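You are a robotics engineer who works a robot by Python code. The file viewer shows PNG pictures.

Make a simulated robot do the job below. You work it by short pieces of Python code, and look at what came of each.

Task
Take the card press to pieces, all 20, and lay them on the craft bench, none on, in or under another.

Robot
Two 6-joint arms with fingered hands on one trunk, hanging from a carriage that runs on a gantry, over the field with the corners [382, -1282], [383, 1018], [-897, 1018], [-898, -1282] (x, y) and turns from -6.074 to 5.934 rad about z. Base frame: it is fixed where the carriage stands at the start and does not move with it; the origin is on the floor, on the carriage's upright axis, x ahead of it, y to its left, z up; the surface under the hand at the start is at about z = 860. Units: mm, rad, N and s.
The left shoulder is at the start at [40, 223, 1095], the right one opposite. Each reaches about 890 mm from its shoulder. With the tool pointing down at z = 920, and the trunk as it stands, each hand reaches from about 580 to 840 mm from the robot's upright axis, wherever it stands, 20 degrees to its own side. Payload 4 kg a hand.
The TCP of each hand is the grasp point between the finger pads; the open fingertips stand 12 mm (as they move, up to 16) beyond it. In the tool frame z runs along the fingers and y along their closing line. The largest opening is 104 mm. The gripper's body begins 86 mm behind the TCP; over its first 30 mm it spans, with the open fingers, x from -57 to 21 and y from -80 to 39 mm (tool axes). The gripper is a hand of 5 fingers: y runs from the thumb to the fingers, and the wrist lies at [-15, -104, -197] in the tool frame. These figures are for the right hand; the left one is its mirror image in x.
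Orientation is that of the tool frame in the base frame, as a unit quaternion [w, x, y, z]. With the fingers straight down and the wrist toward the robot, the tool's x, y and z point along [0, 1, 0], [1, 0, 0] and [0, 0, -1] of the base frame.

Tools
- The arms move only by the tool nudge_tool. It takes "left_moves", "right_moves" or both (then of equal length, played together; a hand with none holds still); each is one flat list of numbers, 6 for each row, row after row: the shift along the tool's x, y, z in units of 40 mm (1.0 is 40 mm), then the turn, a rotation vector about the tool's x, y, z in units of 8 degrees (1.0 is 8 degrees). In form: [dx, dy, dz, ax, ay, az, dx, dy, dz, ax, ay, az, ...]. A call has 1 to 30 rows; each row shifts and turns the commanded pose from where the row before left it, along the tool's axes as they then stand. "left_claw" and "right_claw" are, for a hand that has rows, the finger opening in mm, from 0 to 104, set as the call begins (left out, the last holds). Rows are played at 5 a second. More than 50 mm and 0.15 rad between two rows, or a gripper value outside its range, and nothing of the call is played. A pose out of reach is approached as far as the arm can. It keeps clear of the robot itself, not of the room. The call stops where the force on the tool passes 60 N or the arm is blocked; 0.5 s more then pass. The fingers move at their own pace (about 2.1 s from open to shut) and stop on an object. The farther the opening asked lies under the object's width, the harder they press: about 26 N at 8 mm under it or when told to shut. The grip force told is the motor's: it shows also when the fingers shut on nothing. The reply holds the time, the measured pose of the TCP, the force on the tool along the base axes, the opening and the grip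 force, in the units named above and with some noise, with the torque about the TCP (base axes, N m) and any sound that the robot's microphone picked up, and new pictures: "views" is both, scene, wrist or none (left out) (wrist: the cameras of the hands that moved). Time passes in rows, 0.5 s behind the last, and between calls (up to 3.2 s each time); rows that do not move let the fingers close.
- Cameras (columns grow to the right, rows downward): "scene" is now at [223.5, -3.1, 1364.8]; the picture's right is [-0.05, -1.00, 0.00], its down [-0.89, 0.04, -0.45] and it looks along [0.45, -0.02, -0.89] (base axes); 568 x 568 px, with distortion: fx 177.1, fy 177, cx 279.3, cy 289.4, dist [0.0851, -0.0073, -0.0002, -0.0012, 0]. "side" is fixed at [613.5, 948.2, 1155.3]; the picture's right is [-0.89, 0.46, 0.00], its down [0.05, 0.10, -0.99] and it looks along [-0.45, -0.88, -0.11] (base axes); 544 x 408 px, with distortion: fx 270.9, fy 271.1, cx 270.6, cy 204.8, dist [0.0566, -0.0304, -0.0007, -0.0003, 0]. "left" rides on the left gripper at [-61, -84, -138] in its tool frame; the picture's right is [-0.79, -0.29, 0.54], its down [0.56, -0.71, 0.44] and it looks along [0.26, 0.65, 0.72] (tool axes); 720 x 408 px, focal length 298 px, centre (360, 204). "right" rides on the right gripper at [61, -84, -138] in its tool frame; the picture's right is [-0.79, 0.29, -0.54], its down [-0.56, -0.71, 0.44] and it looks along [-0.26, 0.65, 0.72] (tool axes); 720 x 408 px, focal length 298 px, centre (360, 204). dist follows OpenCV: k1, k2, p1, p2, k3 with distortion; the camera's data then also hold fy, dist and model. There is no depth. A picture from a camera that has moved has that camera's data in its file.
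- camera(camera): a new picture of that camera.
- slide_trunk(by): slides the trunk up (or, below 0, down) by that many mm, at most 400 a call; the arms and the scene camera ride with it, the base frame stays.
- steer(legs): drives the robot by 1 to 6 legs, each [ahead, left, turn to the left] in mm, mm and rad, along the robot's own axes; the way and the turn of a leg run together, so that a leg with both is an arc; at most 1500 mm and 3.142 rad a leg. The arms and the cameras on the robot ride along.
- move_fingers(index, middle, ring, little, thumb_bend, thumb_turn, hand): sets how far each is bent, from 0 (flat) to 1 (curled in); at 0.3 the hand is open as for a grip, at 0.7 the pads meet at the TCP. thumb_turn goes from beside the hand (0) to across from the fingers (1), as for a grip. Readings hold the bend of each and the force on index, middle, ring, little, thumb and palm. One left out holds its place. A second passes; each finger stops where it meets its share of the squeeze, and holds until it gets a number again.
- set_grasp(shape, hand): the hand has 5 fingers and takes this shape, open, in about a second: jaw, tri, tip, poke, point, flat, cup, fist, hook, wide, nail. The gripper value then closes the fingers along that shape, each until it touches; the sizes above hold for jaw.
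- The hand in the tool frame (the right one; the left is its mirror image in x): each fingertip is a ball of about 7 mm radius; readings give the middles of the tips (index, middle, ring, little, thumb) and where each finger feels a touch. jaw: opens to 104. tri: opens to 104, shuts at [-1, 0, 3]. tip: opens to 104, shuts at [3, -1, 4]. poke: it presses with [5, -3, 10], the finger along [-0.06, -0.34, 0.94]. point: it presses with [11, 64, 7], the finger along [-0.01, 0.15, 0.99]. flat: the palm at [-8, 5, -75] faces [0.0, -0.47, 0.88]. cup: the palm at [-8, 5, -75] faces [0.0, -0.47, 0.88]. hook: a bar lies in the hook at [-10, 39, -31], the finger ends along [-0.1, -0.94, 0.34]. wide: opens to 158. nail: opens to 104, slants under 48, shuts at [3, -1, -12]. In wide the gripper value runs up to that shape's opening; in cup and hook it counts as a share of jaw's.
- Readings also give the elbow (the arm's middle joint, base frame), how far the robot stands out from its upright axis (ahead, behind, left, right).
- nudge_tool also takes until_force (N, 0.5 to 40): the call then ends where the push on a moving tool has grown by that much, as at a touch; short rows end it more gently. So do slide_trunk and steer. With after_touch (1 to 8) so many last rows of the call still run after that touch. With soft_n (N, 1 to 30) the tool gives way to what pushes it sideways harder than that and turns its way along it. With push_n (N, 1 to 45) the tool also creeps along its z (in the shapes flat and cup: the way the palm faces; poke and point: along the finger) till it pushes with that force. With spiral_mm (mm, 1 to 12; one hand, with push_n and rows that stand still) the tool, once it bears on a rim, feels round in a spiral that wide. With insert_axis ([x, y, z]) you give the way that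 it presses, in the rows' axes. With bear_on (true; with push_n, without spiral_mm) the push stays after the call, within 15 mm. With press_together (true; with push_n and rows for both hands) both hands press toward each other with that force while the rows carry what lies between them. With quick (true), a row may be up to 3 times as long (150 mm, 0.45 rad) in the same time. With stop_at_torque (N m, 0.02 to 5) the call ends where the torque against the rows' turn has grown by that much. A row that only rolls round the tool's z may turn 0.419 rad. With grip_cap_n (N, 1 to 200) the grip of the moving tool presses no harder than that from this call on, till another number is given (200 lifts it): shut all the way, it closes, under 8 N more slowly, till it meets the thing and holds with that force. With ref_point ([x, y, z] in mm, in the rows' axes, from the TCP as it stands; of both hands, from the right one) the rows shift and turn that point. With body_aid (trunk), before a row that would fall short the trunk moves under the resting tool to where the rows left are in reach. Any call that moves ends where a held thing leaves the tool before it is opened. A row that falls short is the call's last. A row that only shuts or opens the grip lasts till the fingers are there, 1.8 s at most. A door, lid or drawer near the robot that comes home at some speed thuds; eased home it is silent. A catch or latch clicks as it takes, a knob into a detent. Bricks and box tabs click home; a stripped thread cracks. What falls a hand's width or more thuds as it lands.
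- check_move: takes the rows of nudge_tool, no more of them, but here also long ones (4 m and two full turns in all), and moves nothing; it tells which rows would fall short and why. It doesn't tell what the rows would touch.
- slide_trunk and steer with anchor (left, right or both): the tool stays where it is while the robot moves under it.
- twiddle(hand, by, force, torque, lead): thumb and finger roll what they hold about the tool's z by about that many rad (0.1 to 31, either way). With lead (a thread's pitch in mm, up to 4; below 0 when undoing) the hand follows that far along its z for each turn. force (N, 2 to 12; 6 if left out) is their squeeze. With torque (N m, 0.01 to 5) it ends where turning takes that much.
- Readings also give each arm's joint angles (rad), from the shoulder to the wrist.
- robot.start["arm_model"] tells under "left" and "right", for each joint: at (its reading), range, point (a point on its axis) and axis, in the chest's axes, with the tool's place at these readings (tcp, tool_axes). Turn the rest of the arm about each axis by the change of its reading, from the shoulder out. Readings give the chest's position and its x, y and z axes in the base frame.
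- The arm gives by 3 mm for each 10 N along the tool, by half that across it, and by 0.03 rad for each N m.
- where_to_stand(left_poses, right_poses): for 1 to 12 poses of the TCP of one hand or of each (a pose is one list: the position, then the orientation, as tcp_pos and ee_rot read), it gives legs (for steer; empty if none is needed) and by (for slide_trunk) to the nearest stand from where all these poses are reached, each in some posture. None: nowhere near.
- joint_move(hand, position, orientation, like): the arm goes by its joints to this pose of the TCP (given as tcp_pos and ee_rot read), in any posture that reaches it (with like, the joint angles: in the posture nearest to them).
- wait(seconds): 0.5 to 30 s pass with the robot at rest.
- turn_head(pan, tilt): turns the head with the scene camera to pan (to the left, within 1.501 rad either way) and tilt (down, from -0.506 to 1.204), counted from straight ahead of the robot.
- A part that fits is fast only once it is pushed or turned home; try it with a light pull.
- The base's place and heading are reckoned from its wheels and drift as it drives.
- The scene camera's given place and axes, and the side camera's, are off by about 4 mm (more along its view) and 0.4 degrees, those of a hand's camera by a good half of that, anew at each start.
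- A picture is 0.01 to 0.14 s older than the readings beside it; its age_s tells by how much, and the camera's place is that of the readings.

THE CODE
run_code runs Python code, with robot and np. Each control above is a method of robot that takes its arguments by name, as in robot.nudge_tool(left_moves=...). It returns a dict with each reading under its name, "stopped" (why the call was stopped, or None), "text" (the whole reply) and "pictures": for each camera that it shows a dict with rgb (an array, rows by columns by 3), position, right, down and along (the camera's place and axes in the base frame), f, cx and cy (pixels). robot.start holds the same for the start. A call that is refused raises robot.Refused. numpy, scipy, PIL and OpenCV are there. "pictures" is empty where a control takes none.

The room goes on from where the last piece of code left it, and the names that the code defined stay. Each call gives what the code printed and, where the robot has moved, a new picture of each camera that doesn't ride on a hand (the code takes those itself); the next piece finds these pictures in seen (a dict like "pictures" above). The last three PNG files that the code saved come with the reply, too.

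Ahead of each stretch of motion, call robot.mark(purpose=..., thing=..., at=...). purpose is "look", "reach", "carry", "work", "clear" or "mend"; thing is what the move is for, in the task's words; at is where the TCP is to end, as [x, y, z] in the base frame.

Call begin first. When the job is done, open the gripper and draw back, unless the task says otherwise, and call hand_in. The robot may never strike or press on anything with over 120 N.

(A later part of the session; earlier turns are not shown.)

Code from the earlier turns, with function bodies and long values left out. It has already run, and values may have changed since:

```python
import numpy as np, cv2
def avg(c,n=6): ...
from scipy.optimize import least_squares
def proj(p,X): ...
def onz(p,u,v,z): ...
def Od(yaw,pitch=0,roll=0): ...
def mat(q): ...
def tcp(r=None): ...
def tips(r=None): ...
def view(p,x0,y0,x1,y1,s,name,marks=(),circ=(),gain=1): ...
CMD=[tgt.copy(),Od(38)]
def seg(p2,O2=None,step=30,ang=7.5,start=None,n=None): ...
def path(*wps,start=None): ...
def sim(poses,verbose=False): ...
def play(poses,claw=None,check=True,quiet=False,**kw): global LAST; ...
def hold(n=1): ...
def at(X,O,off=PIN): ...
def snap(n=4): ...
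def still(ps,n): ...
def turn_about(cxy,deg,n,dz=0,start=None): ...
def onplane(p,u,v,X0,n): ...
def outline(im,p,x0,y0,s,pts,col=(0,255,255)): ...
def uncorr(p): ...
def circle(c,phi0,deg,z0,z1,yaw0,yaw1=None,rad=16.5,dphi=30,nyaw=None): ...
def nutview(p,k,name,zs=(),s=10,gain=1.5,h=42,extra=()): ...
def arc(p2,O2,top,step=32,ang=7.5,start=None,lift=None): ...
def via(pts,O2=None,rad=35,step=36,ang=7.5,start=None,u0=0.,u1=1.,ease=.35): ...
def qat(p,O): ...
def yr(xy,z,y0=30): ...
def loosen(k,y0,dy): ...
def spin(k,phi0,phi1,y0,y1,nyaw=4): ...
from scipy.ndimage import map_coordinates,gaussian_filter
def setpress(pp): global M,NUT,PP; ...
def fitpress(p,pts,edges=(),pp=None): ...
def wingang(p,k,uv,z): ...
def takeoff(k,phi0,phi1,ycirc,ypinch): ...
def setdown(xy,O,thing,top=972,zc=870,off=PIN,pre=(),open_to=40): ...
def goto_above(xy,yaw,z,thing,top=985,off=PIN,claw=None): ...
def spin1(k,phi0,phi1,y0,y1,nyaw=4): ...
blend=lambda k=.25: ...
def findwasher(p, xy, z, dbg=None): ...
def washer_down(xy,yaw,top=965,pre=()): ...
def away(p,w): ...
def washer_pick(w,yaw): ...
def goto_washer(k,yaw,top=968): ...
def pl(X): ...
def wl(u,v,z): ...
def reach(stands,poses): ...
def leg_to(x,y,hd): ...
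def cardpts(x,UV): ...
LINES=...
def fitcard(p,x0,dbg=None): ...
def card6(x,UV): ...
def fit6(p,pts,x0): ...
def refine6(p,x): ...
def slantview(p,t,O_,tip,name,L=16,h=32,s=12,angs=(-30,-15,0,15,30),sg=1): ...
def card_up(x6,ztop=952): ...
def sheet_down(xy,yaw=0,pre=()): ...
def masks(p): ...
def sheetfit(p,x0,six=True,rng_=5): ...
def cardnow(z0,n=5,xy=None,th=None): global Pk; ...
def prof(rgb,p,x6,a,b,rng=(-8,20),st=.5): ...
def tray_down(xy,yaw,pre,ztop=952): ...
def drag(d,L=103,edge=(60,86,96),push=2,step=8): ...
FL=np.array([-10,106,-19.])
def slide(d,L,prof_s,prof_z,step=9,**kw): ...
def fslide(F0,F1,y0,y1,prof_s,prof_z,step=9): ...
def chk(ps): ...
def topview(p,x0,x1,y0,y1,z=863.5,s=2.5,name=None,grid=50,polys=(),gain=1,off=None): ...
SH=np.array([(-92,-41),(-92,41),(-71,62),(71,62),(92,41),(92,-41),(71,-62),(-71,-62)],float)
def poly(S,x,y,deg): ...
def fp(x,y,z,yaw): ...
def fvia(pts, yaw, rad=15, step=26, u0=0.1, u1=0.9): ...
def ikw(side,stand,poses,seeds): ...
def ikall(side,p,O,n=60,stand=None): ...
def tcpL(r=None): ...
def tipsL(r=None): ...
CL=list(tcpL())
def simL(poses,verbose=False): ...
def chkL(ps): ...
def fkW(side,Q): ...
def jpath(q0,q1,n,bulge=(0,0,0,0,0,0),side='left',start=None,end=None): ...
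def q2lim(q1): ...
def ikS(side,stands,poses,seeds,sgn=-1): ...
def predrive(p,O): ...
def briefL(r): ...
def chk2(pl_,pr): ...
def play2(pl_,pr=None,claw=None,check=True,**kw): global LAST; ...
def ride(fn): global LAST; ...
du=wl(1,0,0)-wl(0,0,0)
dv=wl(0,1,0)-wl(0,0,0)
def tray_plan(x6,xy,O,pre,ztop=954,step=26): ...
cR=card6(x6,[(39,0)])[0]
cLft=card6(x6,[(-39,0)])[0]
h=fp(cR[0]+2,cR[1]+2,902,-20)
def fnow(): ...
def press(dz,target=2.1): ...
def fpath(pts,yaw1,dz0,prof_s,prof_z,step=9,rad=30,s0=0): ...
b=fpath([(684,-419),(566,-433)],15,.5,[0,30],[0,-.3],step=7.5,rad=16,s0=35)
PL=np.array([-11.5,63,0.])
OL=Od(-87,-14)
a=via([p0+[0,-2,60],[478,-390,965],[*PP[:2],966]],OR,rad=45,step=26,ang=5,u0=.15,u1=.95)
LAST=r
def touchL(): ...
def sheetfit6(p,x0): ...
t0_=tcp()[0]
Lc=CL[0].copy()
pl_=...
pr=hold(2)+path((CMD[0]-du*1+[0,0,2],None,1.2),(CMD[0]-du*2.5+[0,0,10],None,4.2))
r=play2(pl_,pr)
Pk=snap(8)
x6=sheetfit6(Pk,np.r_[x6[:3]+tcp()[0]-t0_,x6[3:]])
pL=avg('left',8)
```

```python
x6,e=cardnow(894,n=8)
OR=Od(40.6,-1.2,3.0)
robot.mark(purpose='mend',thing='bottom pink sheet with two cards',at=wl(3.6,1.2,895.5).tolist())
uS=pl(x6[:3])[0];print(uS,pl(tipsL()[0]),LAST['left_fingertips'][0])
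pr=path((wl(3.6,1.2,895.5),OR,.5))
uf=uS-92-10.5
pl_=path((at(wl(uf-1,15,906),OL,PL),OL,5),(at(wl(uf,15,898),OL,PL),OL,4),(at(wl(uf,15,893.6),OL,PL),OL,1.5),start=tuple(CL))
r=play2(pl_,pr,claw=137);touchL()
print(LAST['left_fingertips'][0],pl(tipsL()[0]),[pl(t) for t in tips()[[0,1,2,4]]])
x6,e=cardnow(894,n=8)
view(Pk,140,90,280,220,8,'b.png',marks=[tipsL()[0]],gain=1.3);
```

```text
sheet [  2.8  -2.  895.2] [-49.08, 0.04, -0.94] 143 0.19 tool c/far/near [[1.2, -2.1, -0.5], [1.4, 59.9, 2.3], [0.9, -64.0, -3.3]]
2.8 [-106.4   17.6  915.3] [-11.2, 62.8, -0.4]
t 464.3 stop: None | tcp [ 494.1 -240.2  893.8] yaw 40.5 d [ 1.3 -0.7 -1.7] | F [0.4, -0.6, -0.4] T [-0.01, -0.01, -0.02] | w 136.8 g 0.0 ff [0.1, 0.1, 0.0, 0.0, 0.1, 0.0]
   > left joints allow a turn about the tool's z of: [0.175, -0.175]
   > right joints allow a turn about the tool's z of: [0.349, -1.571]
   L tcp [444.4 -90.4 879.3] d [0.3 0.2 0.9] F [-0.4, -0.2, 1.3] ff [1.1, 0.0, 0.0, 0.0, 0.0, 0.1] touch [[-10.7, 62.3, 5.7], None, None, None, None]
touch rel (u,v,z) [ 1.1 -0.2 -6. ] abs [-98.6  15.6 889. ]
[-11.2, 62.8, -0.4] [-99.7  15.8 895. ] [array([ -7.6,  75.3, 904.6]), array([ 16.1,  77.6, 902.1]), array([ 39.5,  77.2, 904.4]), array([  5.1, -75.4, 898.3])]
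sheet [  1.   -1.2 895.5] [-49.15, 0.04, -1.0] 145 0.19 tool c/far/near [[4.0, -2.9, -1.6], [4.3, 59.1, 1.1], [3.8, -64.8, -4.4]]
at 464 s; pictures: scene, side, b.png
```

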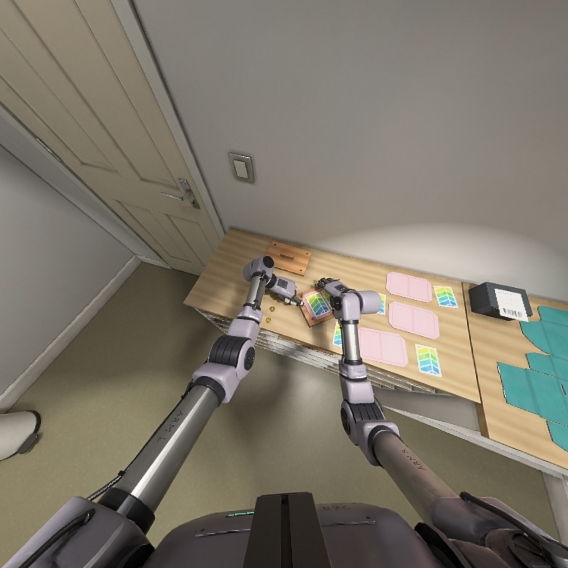

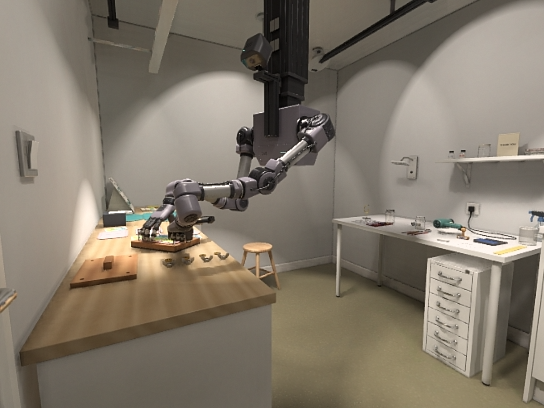

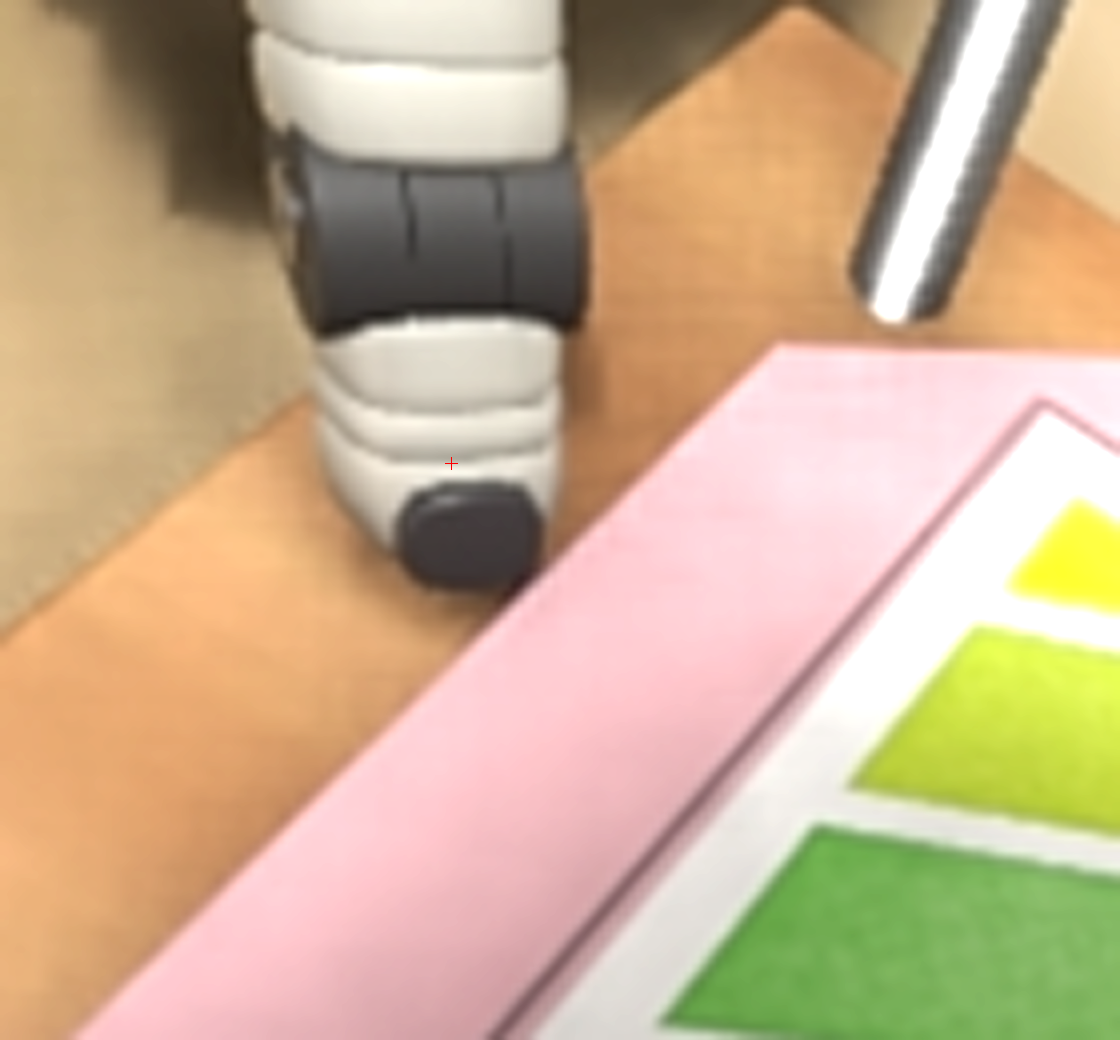

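```python
OR=Od(40.6,-.65,3.0)
pr=path((CMD[0]-du*.8-dv*.6+[0,0,2.2],OR,.8))
pl_=path((CL[0]+du*4.8,None,1.6),start=tuple(CL))
r=play2(pl_,pr);touchL()
print(LAST['left_fingertips'][0],pl(tipsL()[0]),[pl(t) for t in tips()[[0,1,2,4]]])
x6,e=cardnow(894,n=8)
view(Pk,140,90,280,220,8,'b.png',marks=[tipsL()[0]],gain=1.3);
```

```text
t 465.6 stop: None | tcp [ 491.6 -238.5  897.2] yaw 40.6 d [-0.2  0.8 -0.5] | F [0.0, 1.0, 0.9] T [-0.02, 0.05, -0.02] | w 136.8 g 0.0 ff [0.1, 0.0, 0.0, 0.0, 0.1, 0.0]
   > left joints allow a turn about the tool's z of: [0.0, -0.175]
   > right joints allow a turn about the tool's z of: [0.349, -1.571]
   L tcp [447.2 -93.8 877.9] d [-0.   0.4 -0.5] F [-3.4, 2.7, 2.3] ff [4.7, 0.1, 0.1, 0.1, 0.1, 0.0] touch [[-9.6, 64.9, 4.7], None, None, None, None]
touch rel (u,v,z) [ 4.6 -1.8 -3.8] abs [-92.2  14.7 889.7]
[-11.1, 61.3, -0.2] [-96.8  16.4 893.6] [array([-10.5,  74.7, 906.6]), array([ 13.1,  76.9, 904. ]), array([ 36.5,  76.6, 906.3]), array([  2.2, -76.1, 903.2])]
sheet [  3.    0.6 895.1] [-49.27, 0.03, -0.93] 146 0.15 tool c/far/near [[-1.1, -0.3, 2.0], [-1.0, 61.7, 3.5], [-1.2, -62.3, 0.6]]
at 466 s; pictures: scene, side, b.png
```

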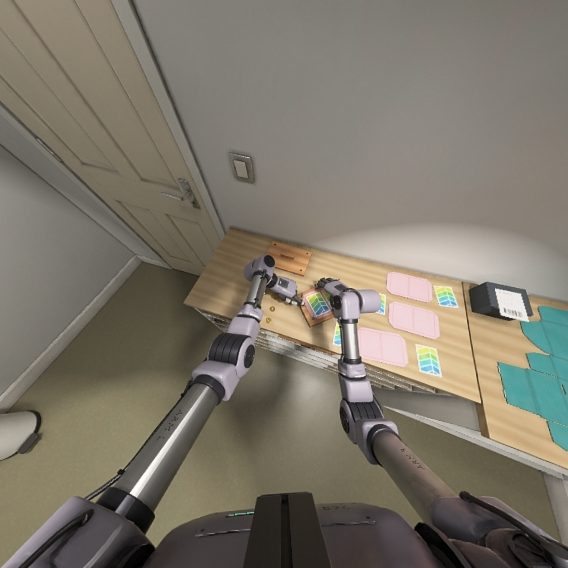

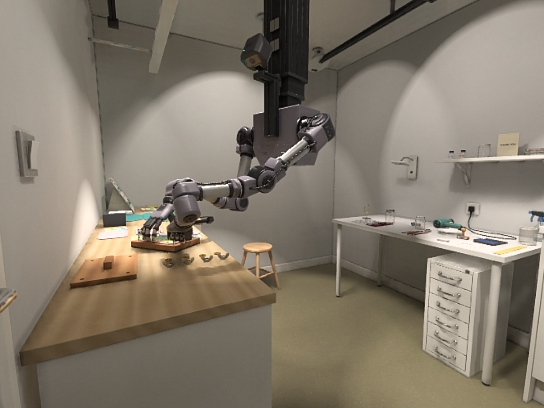

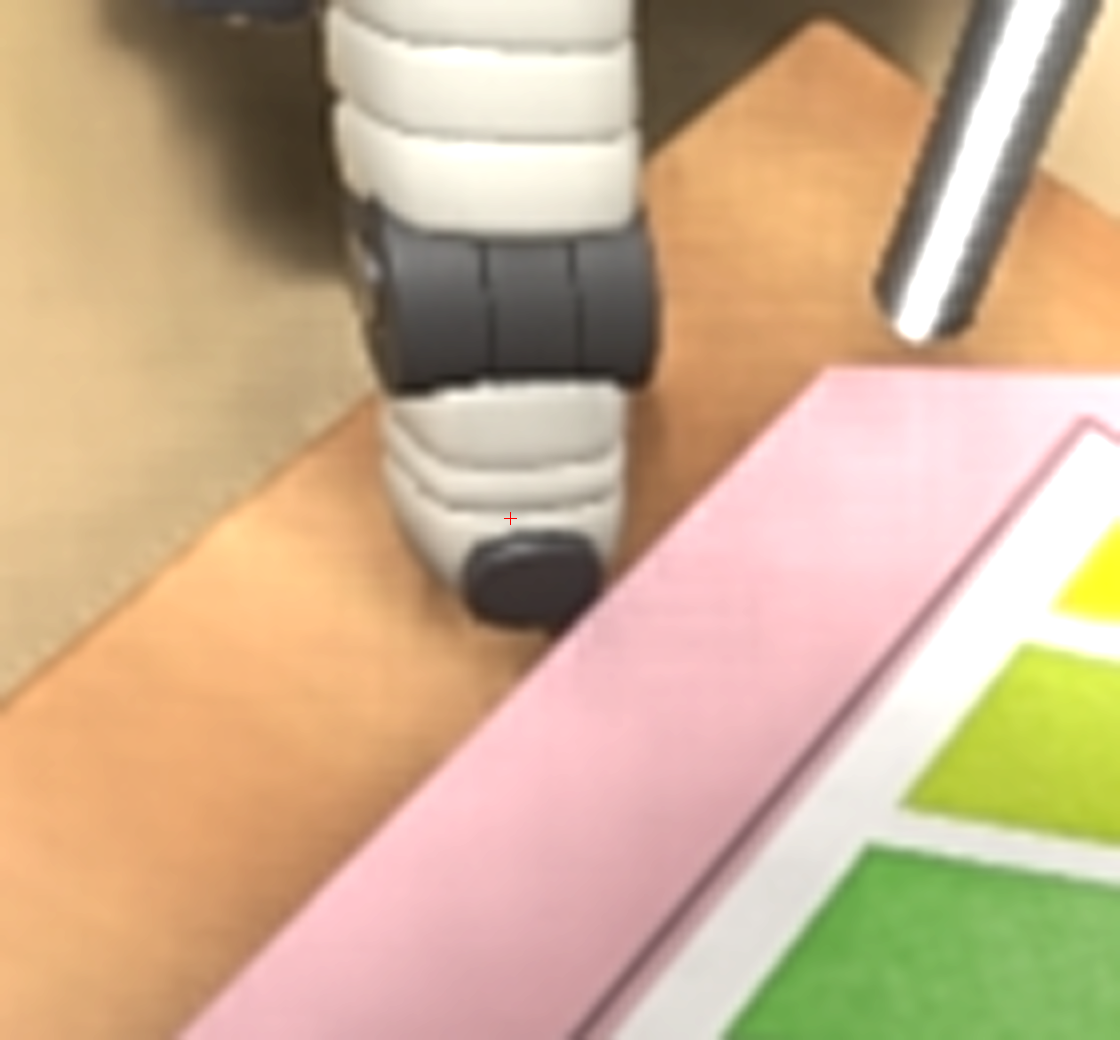

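```python
Lc=CL[0].copy();OR=Od(40.6,-1.2,3.0)
pl_=[(Lc+du*a_+[0,0,h_],OL) for a_,h_ in ((.2,3),(.5,11),(1.1,21),(1.7,26))]
pr=path((CMD[0]+du*.6+[0,0,-.6],OR,.3))[:4]
pr=seg(CMD[0]+du*.6+[0,0,-.6],OR,n=4)
r=play2(pl_,pr);touchL()
if r['left_finger forces'][0]>.7:
    r=play2(None,hold(3),claw=122.5,grip_cap_n=5,check=False);touchL()
    print(tips(),LAST['right_fingertips'])
Pk=snap(8);x6=sheetfit6(Pk,[*wl(3.3,.8,906.8),*np.radians([-49.5,7.2,-.7])])
view(Pk,0,0,720,408,2,'a.png');
pL=avg('left',8);view(pL,260,90,500,280,5,'c.png',gain=1.3);
```

```text
t 466.7 stop: None | tcp [ 492.2 -239.3  896.7] yaw 40.4 d [-0.   0.4 -0.4] | F [-0.5, -0.4, -0.3] T [-0.01, 0.03, 0.03] | w 136.8 g 0.2 ff [0.0, 0.0, 0.1, 0.0, 0.0, 0.1]
   > left joints allow a turn about the tool's z of: [0.175, 0.0]
   > right joints allow a turn about the tool's z of: [0.349, -1.571]
   L tcp [446.8 -95.7 903.3] d [-1.5 -0.2 -1.1] F [-1.7, 3.6, 0.9] ff [4.7, 0.1, 0.0, 0.0, 0.0, 0.0] touch [[-8.2, 66.8, 6.5], None, None, None, None]
touch rel (u,v,z) [ 7.7 -1.8 -4.1] abs [-88.1  12.9 913.2]
t 468.2 stop: None | tcp [ 492.6 -239.3  897.2] yaw 40.5 d [0.4 0.4 0.1] | F [1.4, 0.6, 0.5] T [0.0, 0.0, 0.02] | w 129.2 g 4.9 ff [2.0, 0.1, 1.5, 0.1, 2.5, 0.0]
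   > right_mean force: [0.21, 0.31, 0.61]
   > right_touch: [[11.8, 61.0, -6.7], -, [-31.9, 61.7, -4.2], -, [1.2, -63.0, -7.6]]
   > right joints allow a turn about the tool's z of: [0.349, -1.571]
   L tcp [446.7 -95.6 903.1] d [-1.6 -0.1 -1.3] F [-2.2, 3.2, -0.5] ff [4.5, 0.0, 0.0, 0.0, 0.0, 0.0] touch [[-7.7, 67.6, 4.8], None, None, None, None]
touch rel (u,v,z) [ 7.1 -1.8 -3.3] abs [-87.6  13.1 915. ]
[[ 535.8 -186.7  901. ]
 [ 551.7 -202.7  900.2]
 [ 563.8 -220.8  900.2]
 [ 574.3 -244.6  915.7]
 [ 437.3 -285.9  899.5]] [[12.0, 67.1, -1.9], [-10.5, 68.8, -2.3], [-32.1, 66.2, -3.4], [-56.2, 59.0, -20.3], [0.7, -72.3, -3.6]]
sheet [  4.2   0.8 906.5] [-49.25, 7.25, 0.09] 138 [[-0.4, -0.1, -9.3], [-0.3, 61.8, -8.2], [-0.6, -62.1, -10.4]]
at 468 s; pictures: scene, side, a.png, c.png
```

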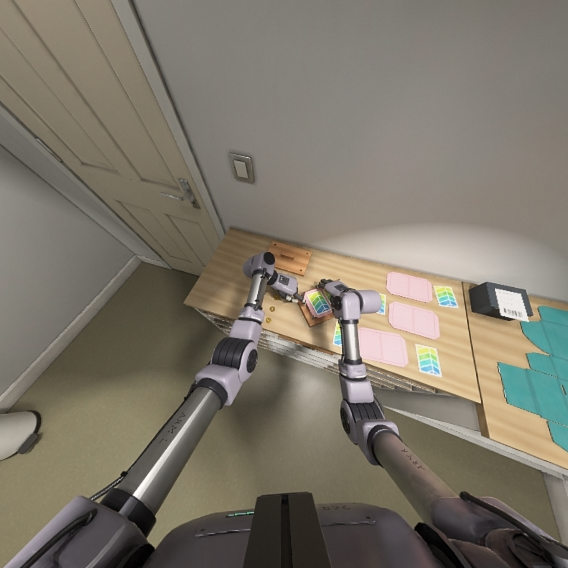

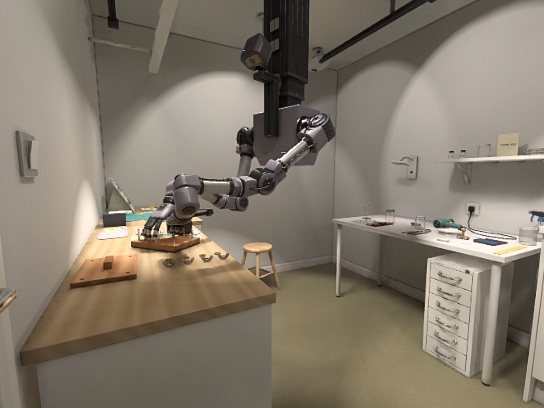

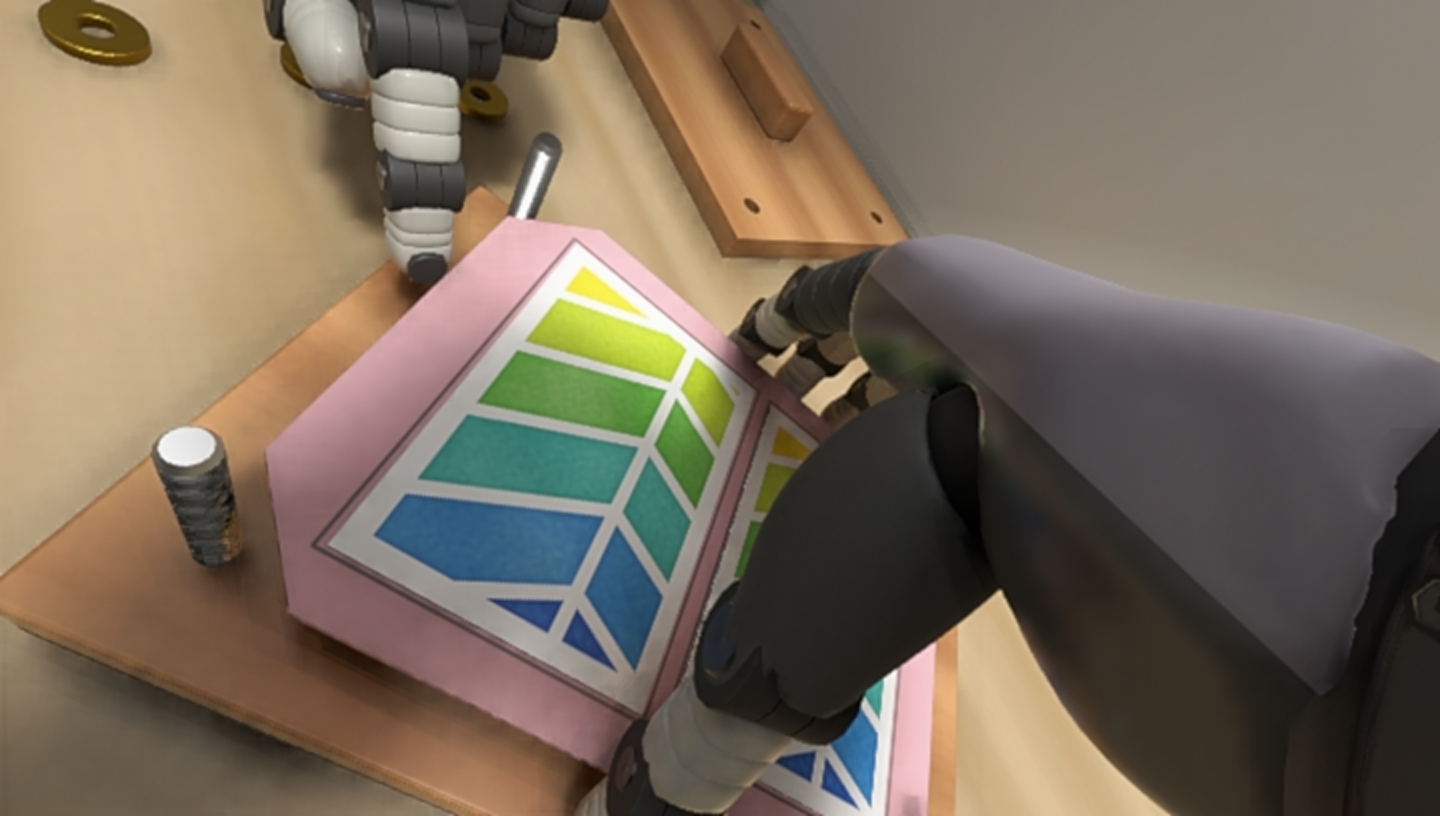

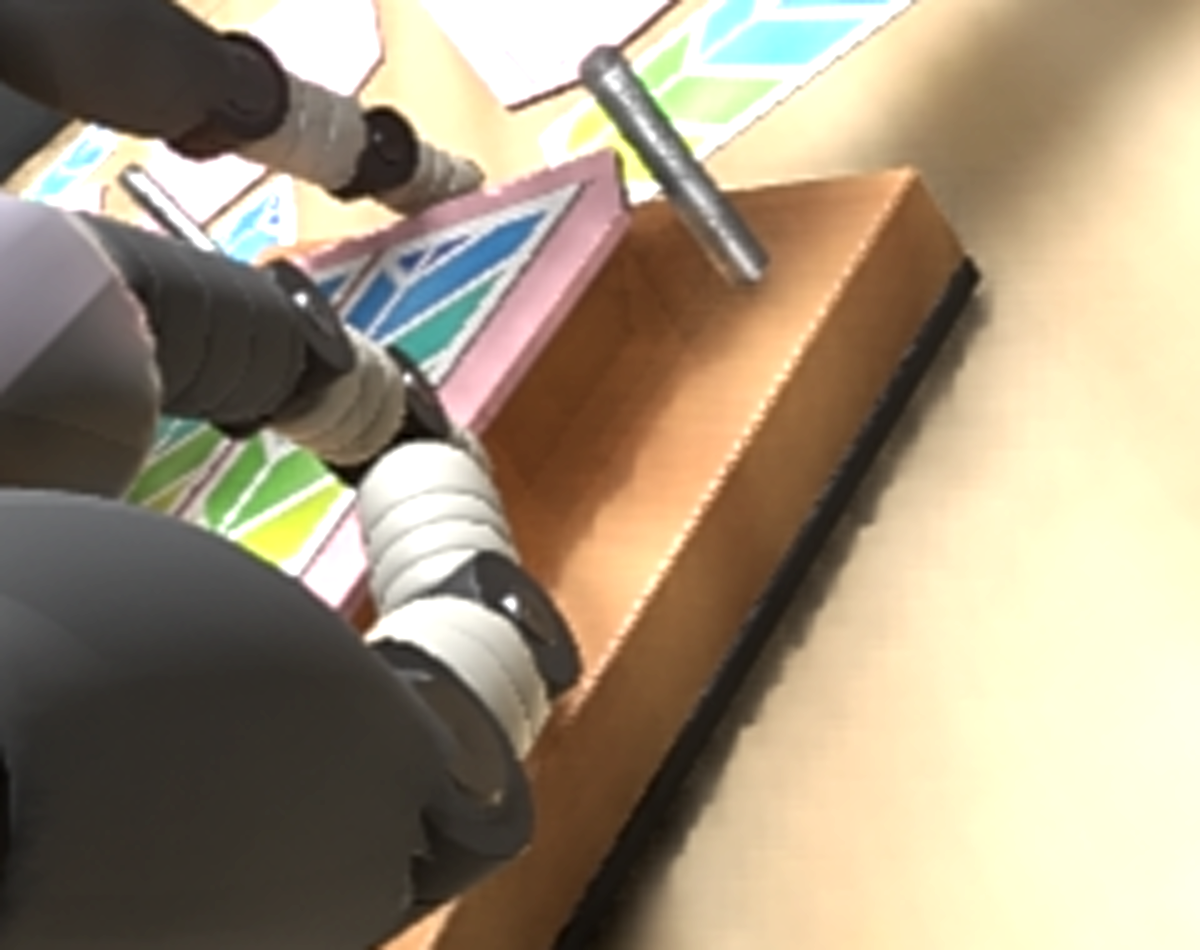

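```python
t0_=tcp()[0]
robot.mark(purpose='carry',thing='bottom pink sheet with two cards',at=[*CMD[0][:2],907])
Lc=CL[0].copy()
pl_=[(Lc-du*2.5+[0,0,0],OL),(Lc-du*6+[0,0,0],OL),(Lc-du*15+dv*3+[0,0,2],OL),(Lc-du*28+dv*11+[0,0,10],OL),(Lc-du*40+dv*20+[0,0,20],OL),(Lc-du*46+dv*26+[0,0,26],OL)]
pr=hold(2)+seg(CMD[0]-du*1+[0,0,2],n=1);pr+=seg(CMD[0]-du*2.8+[0,0,10],n=3,start=pr[-1])
r=play2(pl_,pr);print(LAST['right_fingertips'])
Pk=snap(8);x6=sheetfit6(Pk,np.r_[x6[:3]+tcp()[0]-t0_,x6[3:]])
view(Pk,0,0,720,408,2,'a.png');
pL=avg('left',8);view(pL,260,90,500,280,5,'c.png',gain=1.3);
```

```text
t 469.9 stop: None | tcp [ 490.5 -237.4  905.1] yaw 40.5 d [ 0.1  0.2 -2. ] | F [0.1, 0.0, -0.1] T [0.01, 0.01, -0.01] | w 129.1 g 5.4 ff [1.5, 0.0, 1.1, 0.0, 2.4, 0.0]
   > right_touch: [[11.3, 60.5, -5.8], -, [-31.7, 60.3, -2.4], -, [0.4, -64.3, -5.0]]
   > left joints allow a turn about the tool's z of: [0.349, -0.349]
   > right joints allow a turn about the tool's z of: [0.349, -1.571]
   L tcp [437.2 -44.4 927.6] d [-0.8 -0.7 -2.8] F [0.6, 0.2, -0.5] ff [0.1, 0.1, 0.0, 0.0, 0.1, 0.0] touch None
[[12.0, 67.1, -1.9], [-10.5, 68.8, -2.3], [-32.1, 66.2, -3.4], [-56.2, 59.0, -20.3], [-0.1, -71.5, -2.5]]
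sheet [  1.7  -2.9 914.2] [-49.39, 6.71, 1.57] 111 [[-0.8, -3.5, -9.2], [-0.9, 58.5, -9.8], [-0.7, -65.5, -8.7]]
at 470 s; pictures: scene, side, a.png, c.png
```

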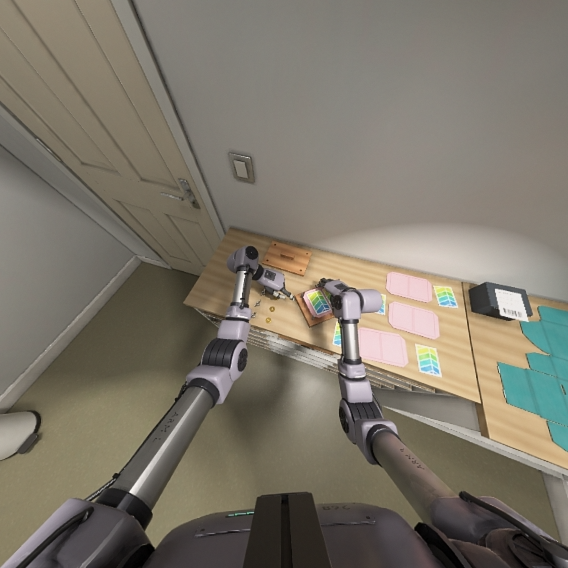

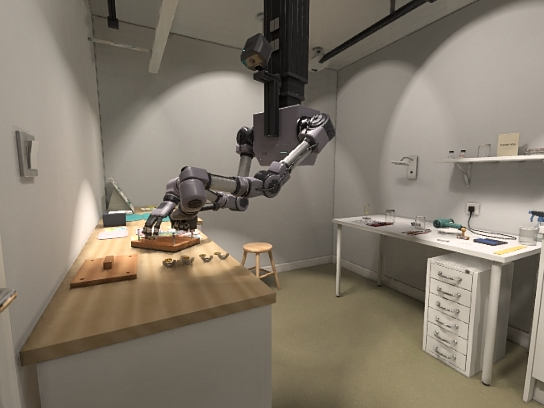

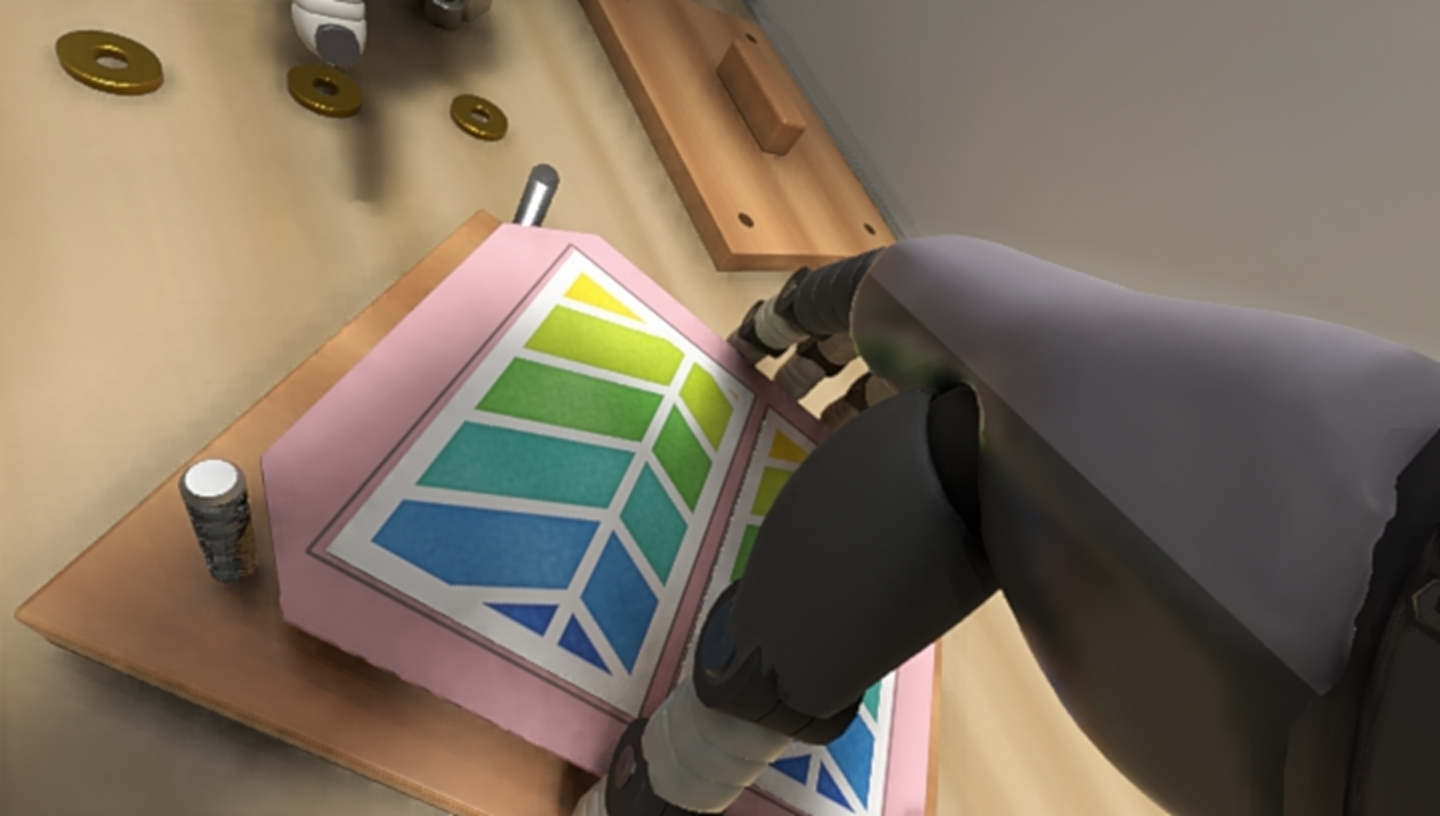

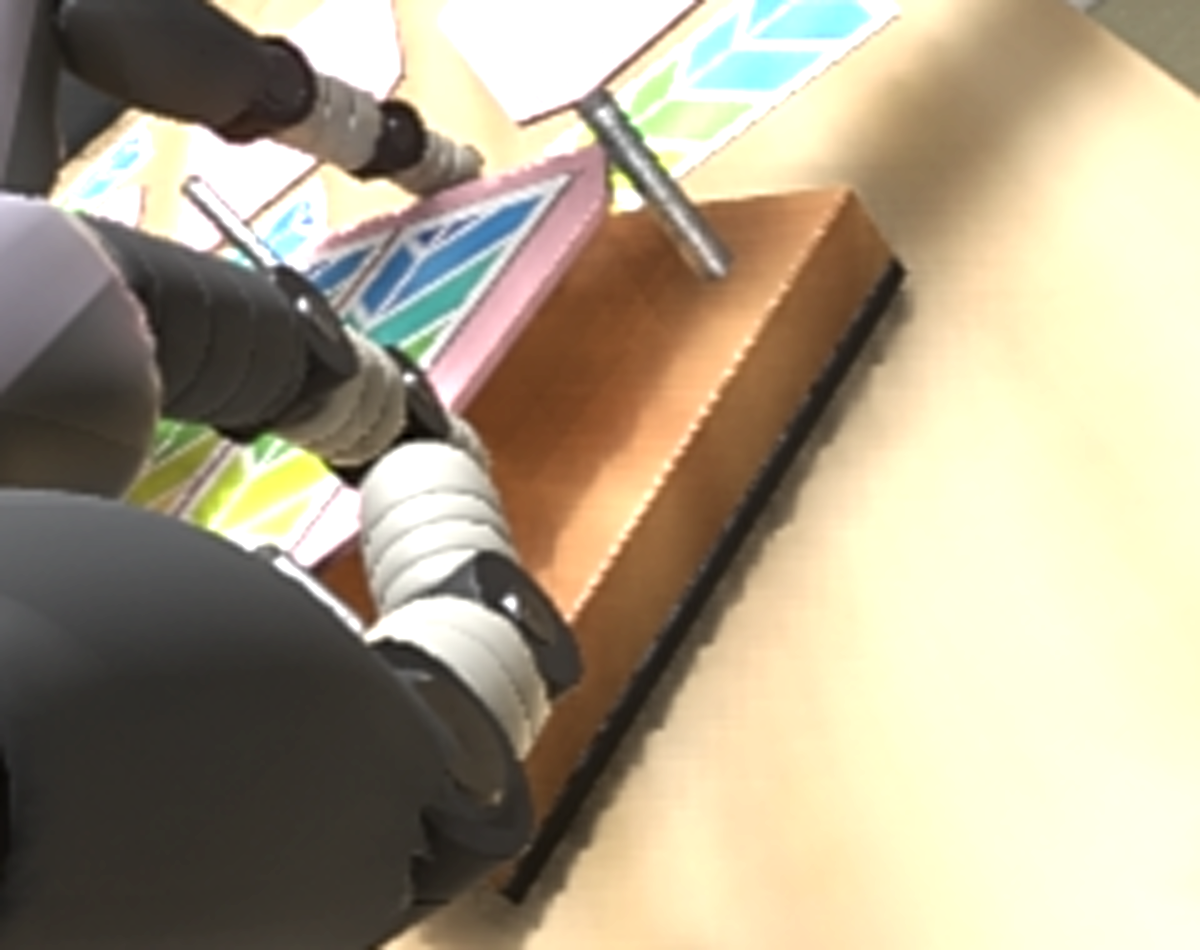

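```python
print([onz(Pk,u/2,v/2,z).round(1) for u,v,z in [(721,271,863.5),(800,270,863.5),(716,256,878),(890,247,878)]])
ps=avg('scene',8); topview(ps,440,820,-560,-60,name='c.png',polys=[poly(SH,691.6,-582,-90),poly(SH,705,-305,-90)]);
x6b=np.r_[wl(1.2,-1.0,914),x6[3:]]
O4=Od(0,-1.2,-4.0)
ps4=tray_plan(x6b,(705,-305),O4,[[690,-300,962]],ztop=960,step=24)
```

```text
[array([ 600.2, -116.4,  863.5]), array([ 660.3, -118. ,  863.5]), array([ 585.7, -118.6,  878. ]), array([ 737.7, -114.2,  878. ])]
[496, -238, 958] -7; [505, -241, 959] -16; [517, -245, 960] -29; [534, -250, 960] -45; [555, -257, 961] -58; [580, -265, 961] -75; [608, -274, 961] -63; [636, -283, 961] -37; [663, -291, 958] -9; [684, -298, 944] 13; [695, -302, 925] 26; [700, -303, 908] 31; [702, -304, 895] 33; [704, -305, 886] 35; [705, -305, 878] 36; 21 (np.float64(0.35097662049214773), np.float64(64.32429305326099), np.float64(4.254258652017202e-13)) every row is in reach
at 470 s; pictures: scene, side, c.png
```

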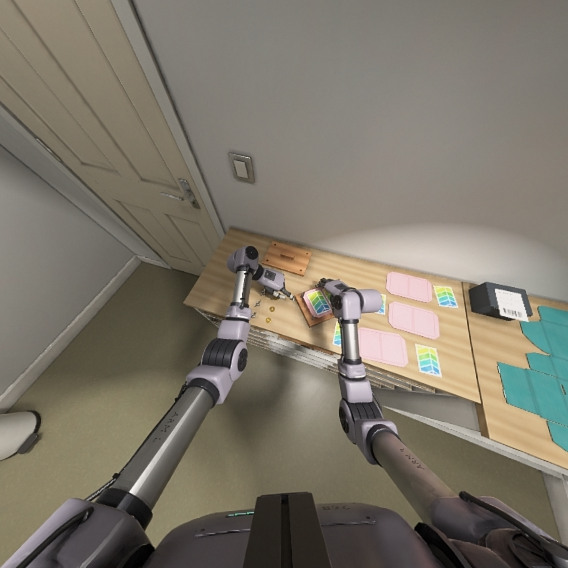

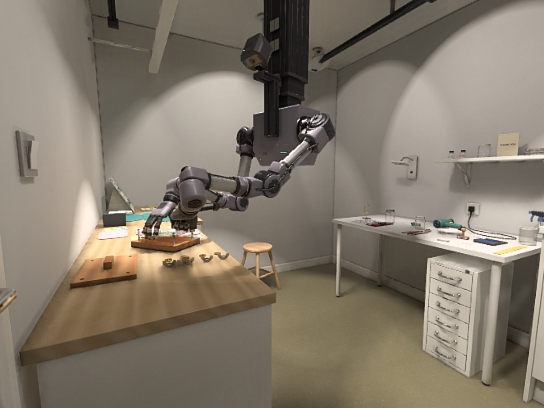

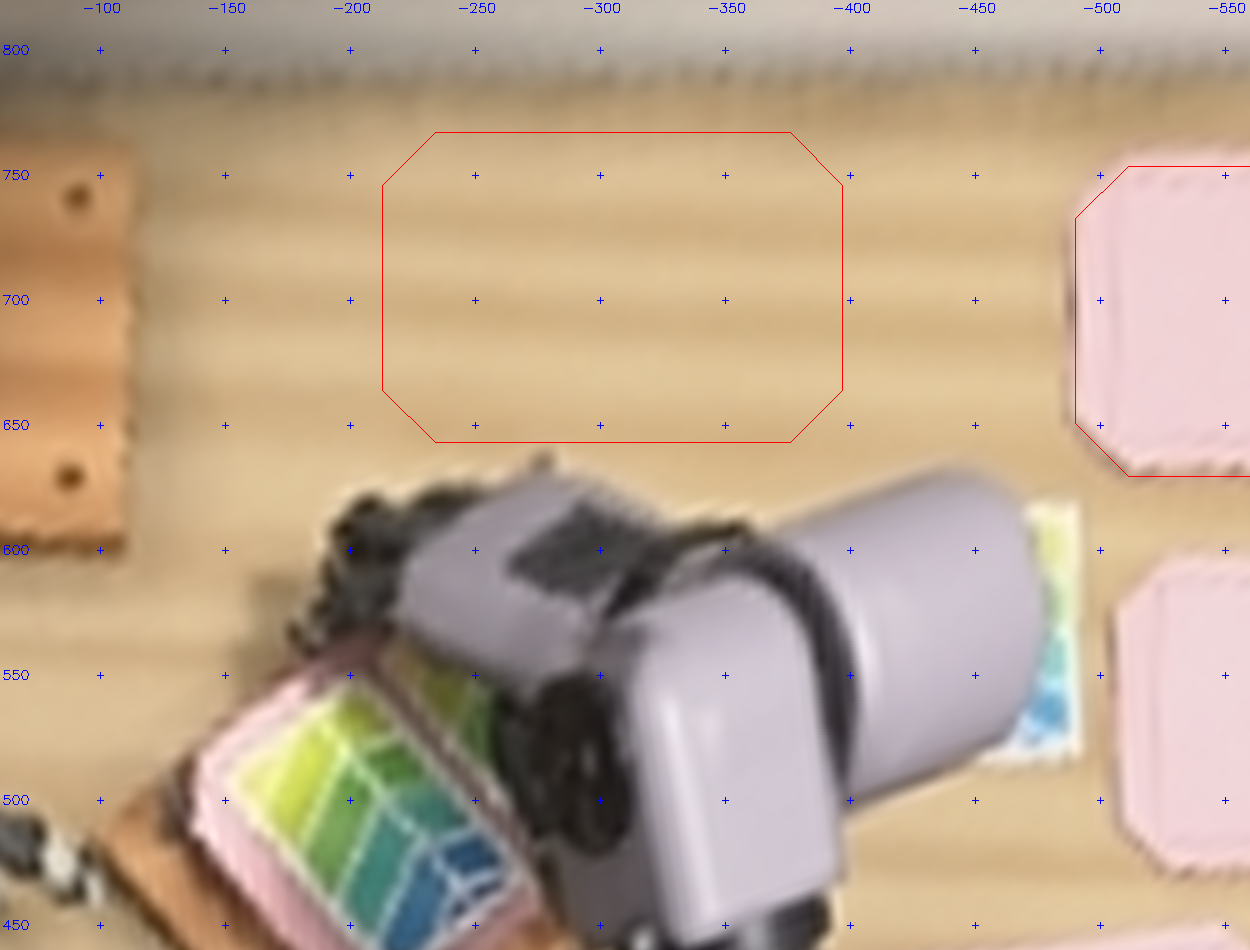

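```python
ps4=tray_plan(x6b,(699,-302),O4,[[699,-302,962]],ztop=960,step=24)+[(np.array([699,-302,873.5]),O4)]
robot.mark(purpose='carry',thing='bottom pink sheet with two cards',at=[699,-302,867])
r=play(ps4);blend()
if not r['stopped']:
    r=play(path(([699,-302,861],O4,1.5)),until_force=2.0)
    print('down at',tips()[[0,1,2,4],2])
x6,e=cardnow(874,xy=(698,-302),th=np.radians(-90))
view(Pk,0,0,720,408,2,'a.png');
```

```text
[495, -238, 958] -7; [504, -240, 959] -15; [515, -244, 960] -26; [530, -249, 960] -41; [549, -255, 961] -55; [572, -262, 961] -69; [597, -270, 961] -72; [624, -278, 961] -49; [651, -287, 961] -23; [675, -294, 956] 3; [692, -300, 940] 21; [698, -302, 922] 29; [699, -302, 906] 30; [699, -302, 894] 30; [699, -302, 885] 30; [699, -302, 878] 30; 22 (np.float64(0.35097662049214773), np.float64(68.87407925747281), np.float64(4.871086117322263e-13)) every row is in reach
t 475.0 stop: None | tcp [ 699.7 -302.1  872.7] yaw 0.1 d [ 0.7 -0.1 -0.8] | F [0.8, 0.7, 0.4] T [-0.02, 0.0, 0.03] | w 124.6 g 4.6 ff [2.1, 0.5, 1.6, 0.0, 4.1, 0.0]
   > right_touch: [[11.8, 60.2, -5.6], [-9.9, 60.1, -0.9], [-32.0, 60.3, -3.2], -, [0.6, -64.2, -4.2]]
   > right joints allow a turn about the tool's z of: [0.698, -0.873]
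t 477.2 stop: stopped in row 9 (right hand): the force on the tool changed by as much as was asked; the commanded pose now lies on the row's line, as far along as the tool got | tcp [ 699.5 -302.3  863.6] yaw 0.1 d [ 0.5 -0.3  2.6] | F [-0.2, -0.3, 0.8] T [-0.02, -0.01, 0.0] | w 125.0 g 4.9 ff [2.2, 1.1, 1.8, 0.0, 5.5, 0.0]
   > right_touch: [[11.9, 60.3, -4.4], [-8.3, 63.8, 1.7], [-32.1, 59.7, -2.5], -, [-0.6, -65.3, -2.8]]
   > right joints allow a turn about the tool's z of: [0.524, -0.873]
   > stopped in row 9 (right hand): the force on the tool changed by as much as was asked; the commanded pose now lies on the row's line, as far along as the tool got
down at [866.2 867.2 870.8 864.9]
sheet [ 697.3 -302.2  873.5] [-90.12, -2.07, 0.05] 139 0.11 tool c/far/near [[-0.6, -1.9, -10.0], [-0.7, 60.0, -8.6], [-0.4, -63.9, -11.3]]
at 477 s; pictures: scene, side, a.png
```

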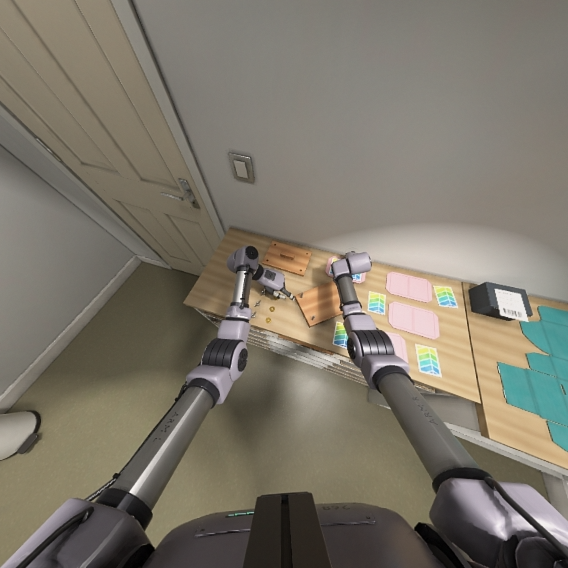

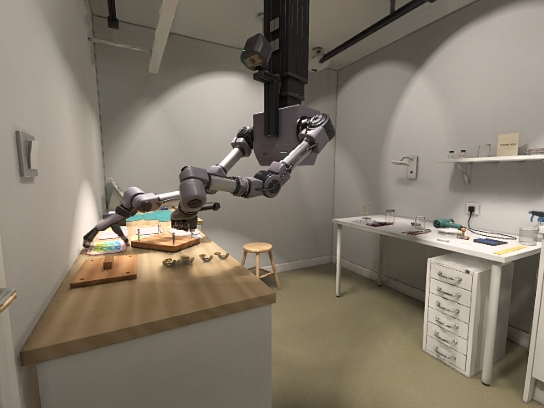

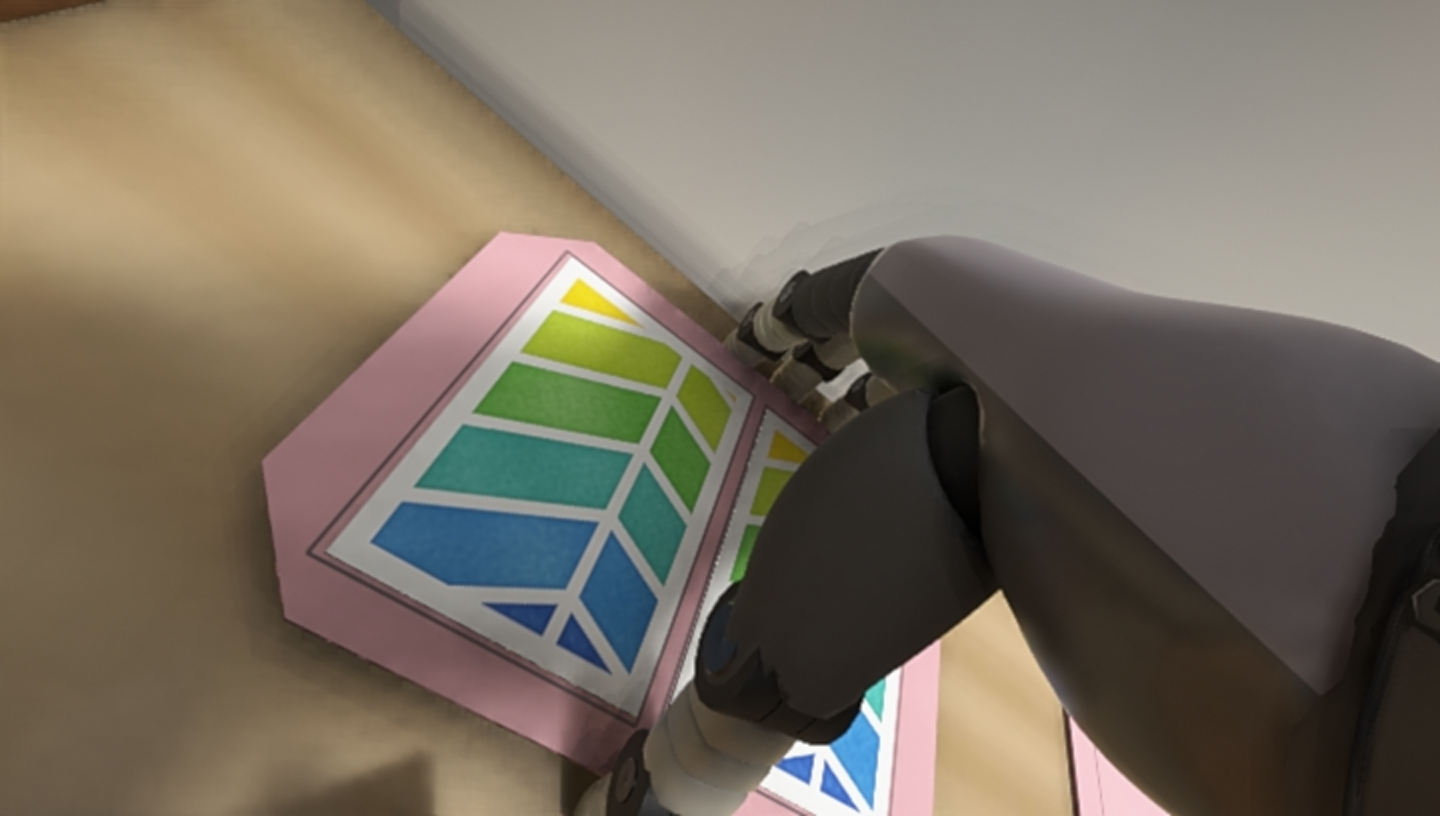

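```python
robot.mark(purpose='clear',thing='bottom pink sheet',at=[698,-302,890])
p0=CMD[0].copy()
r=play(hold(2)+path((p0+[0,0,10],None,5),(p0+[-1,0,25],None,15)),claw=135)
x6,e=cardnow(867.5,xy=(697.5,-302),th=np.radians(-90))
cR=card6(x6,[(39,0)])[0];cLft=card6(x6,[(-39,0)])[0];print(cR,cLft)
view(Pk,0,0,720,408,2,'a.png');
PT=20
def fp(x,y,z,yaw): O=Od(yaw,PT);return (at([x,y,z],O,FL),O)
def fpath(pts,yaw1,dz0,prof_s,prof_z,step=9,rad=30,s0=0,y0=0):
    F0=fnow()
    d=via([[*q,F0[2]] for q in pts],None,rad=rad,step=1,ease=0,start=(F0,CMD[1]));B=np.array([F0]+[p for p,_ in d])
    L=np.r_[0,np.cumsum(np.linalg.norm(np.diff(B,axis=0),axis=1))];T=L[-1]
    S=np.r_[.5,3.5,np.linspace(3.5,T-3,max(2,int(np.ceil((T-6.5)/step))+1))[1:],T]
    return [fp(*(np.array([np.interp(s,L,B[:,i]) for i in range(3)])+[0,0,dz0+np.interp(s,prof_s,prof_z)]),y0+(yaw1-y0)*max(0,s-s0)/(T-s0)) for s in S]
# wide-shape fingertips and thumb along the way, against bolt, base and sheet
h=fp(cR[0],cR[1]+6,925,-15);print(h[0])
a=via([CMD[0]+[-12,-8,45],h[0]],h[1],rad=30,step=16,ang=4,u0=.25)
T_=np.array(LAST['right_fingertips']);bolt=wl(88,54,936)
for p,O in a: t=T_@O.T+p;print(p.round(),'low',t[:,2].min().round(),'thumb',t[4].round(),np.linalg.norm((t[4]-bolt)[:2]).round())
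b=[fp(cR[0],cR[1]+6,869,-15),fp(cR[0],cR[1]-110,866,-15),fp(cR[0],cLft[1],880,0),fp(cR[0],cLft[1]+120,866,0)]
print(chk(a+b),sim(a+b))
```

```text
t 483.6 stop: None | tcp [ 699.2 -303.4  888.9] yaw 0.1 d [ 0.7 -1.1  0.3] | F [0.6, -0.5, -0.6] T [0.05, -0.01, -0.03] | w 135.1 g 0.0 ff [0.0, 0.0, 0.0, 0.0, 0.1, 0.1]
   > right joints allow a turn about the tool's z of: [0.698, -1.047]
no fit
Traceback (most recent call last):
  File "code148", line 5, in <module>
    cR=card6(x6,[(39,0)])[0];cLft=card6(x6,[(-39,0)])[0];print(cR,cLft)
       ~~~~~^^^^^^^^^^^^^
  File "code67", line 2, in card6
    Rm=Rot.from_euler('ZYX',[x[3],x[4],x[5]]).as_matrix();UV=np.array(UV,float)
                             ~^^^
TypeError: 'NoneType' object is not subscriptable
at 484 s; pictures: scene, side
```

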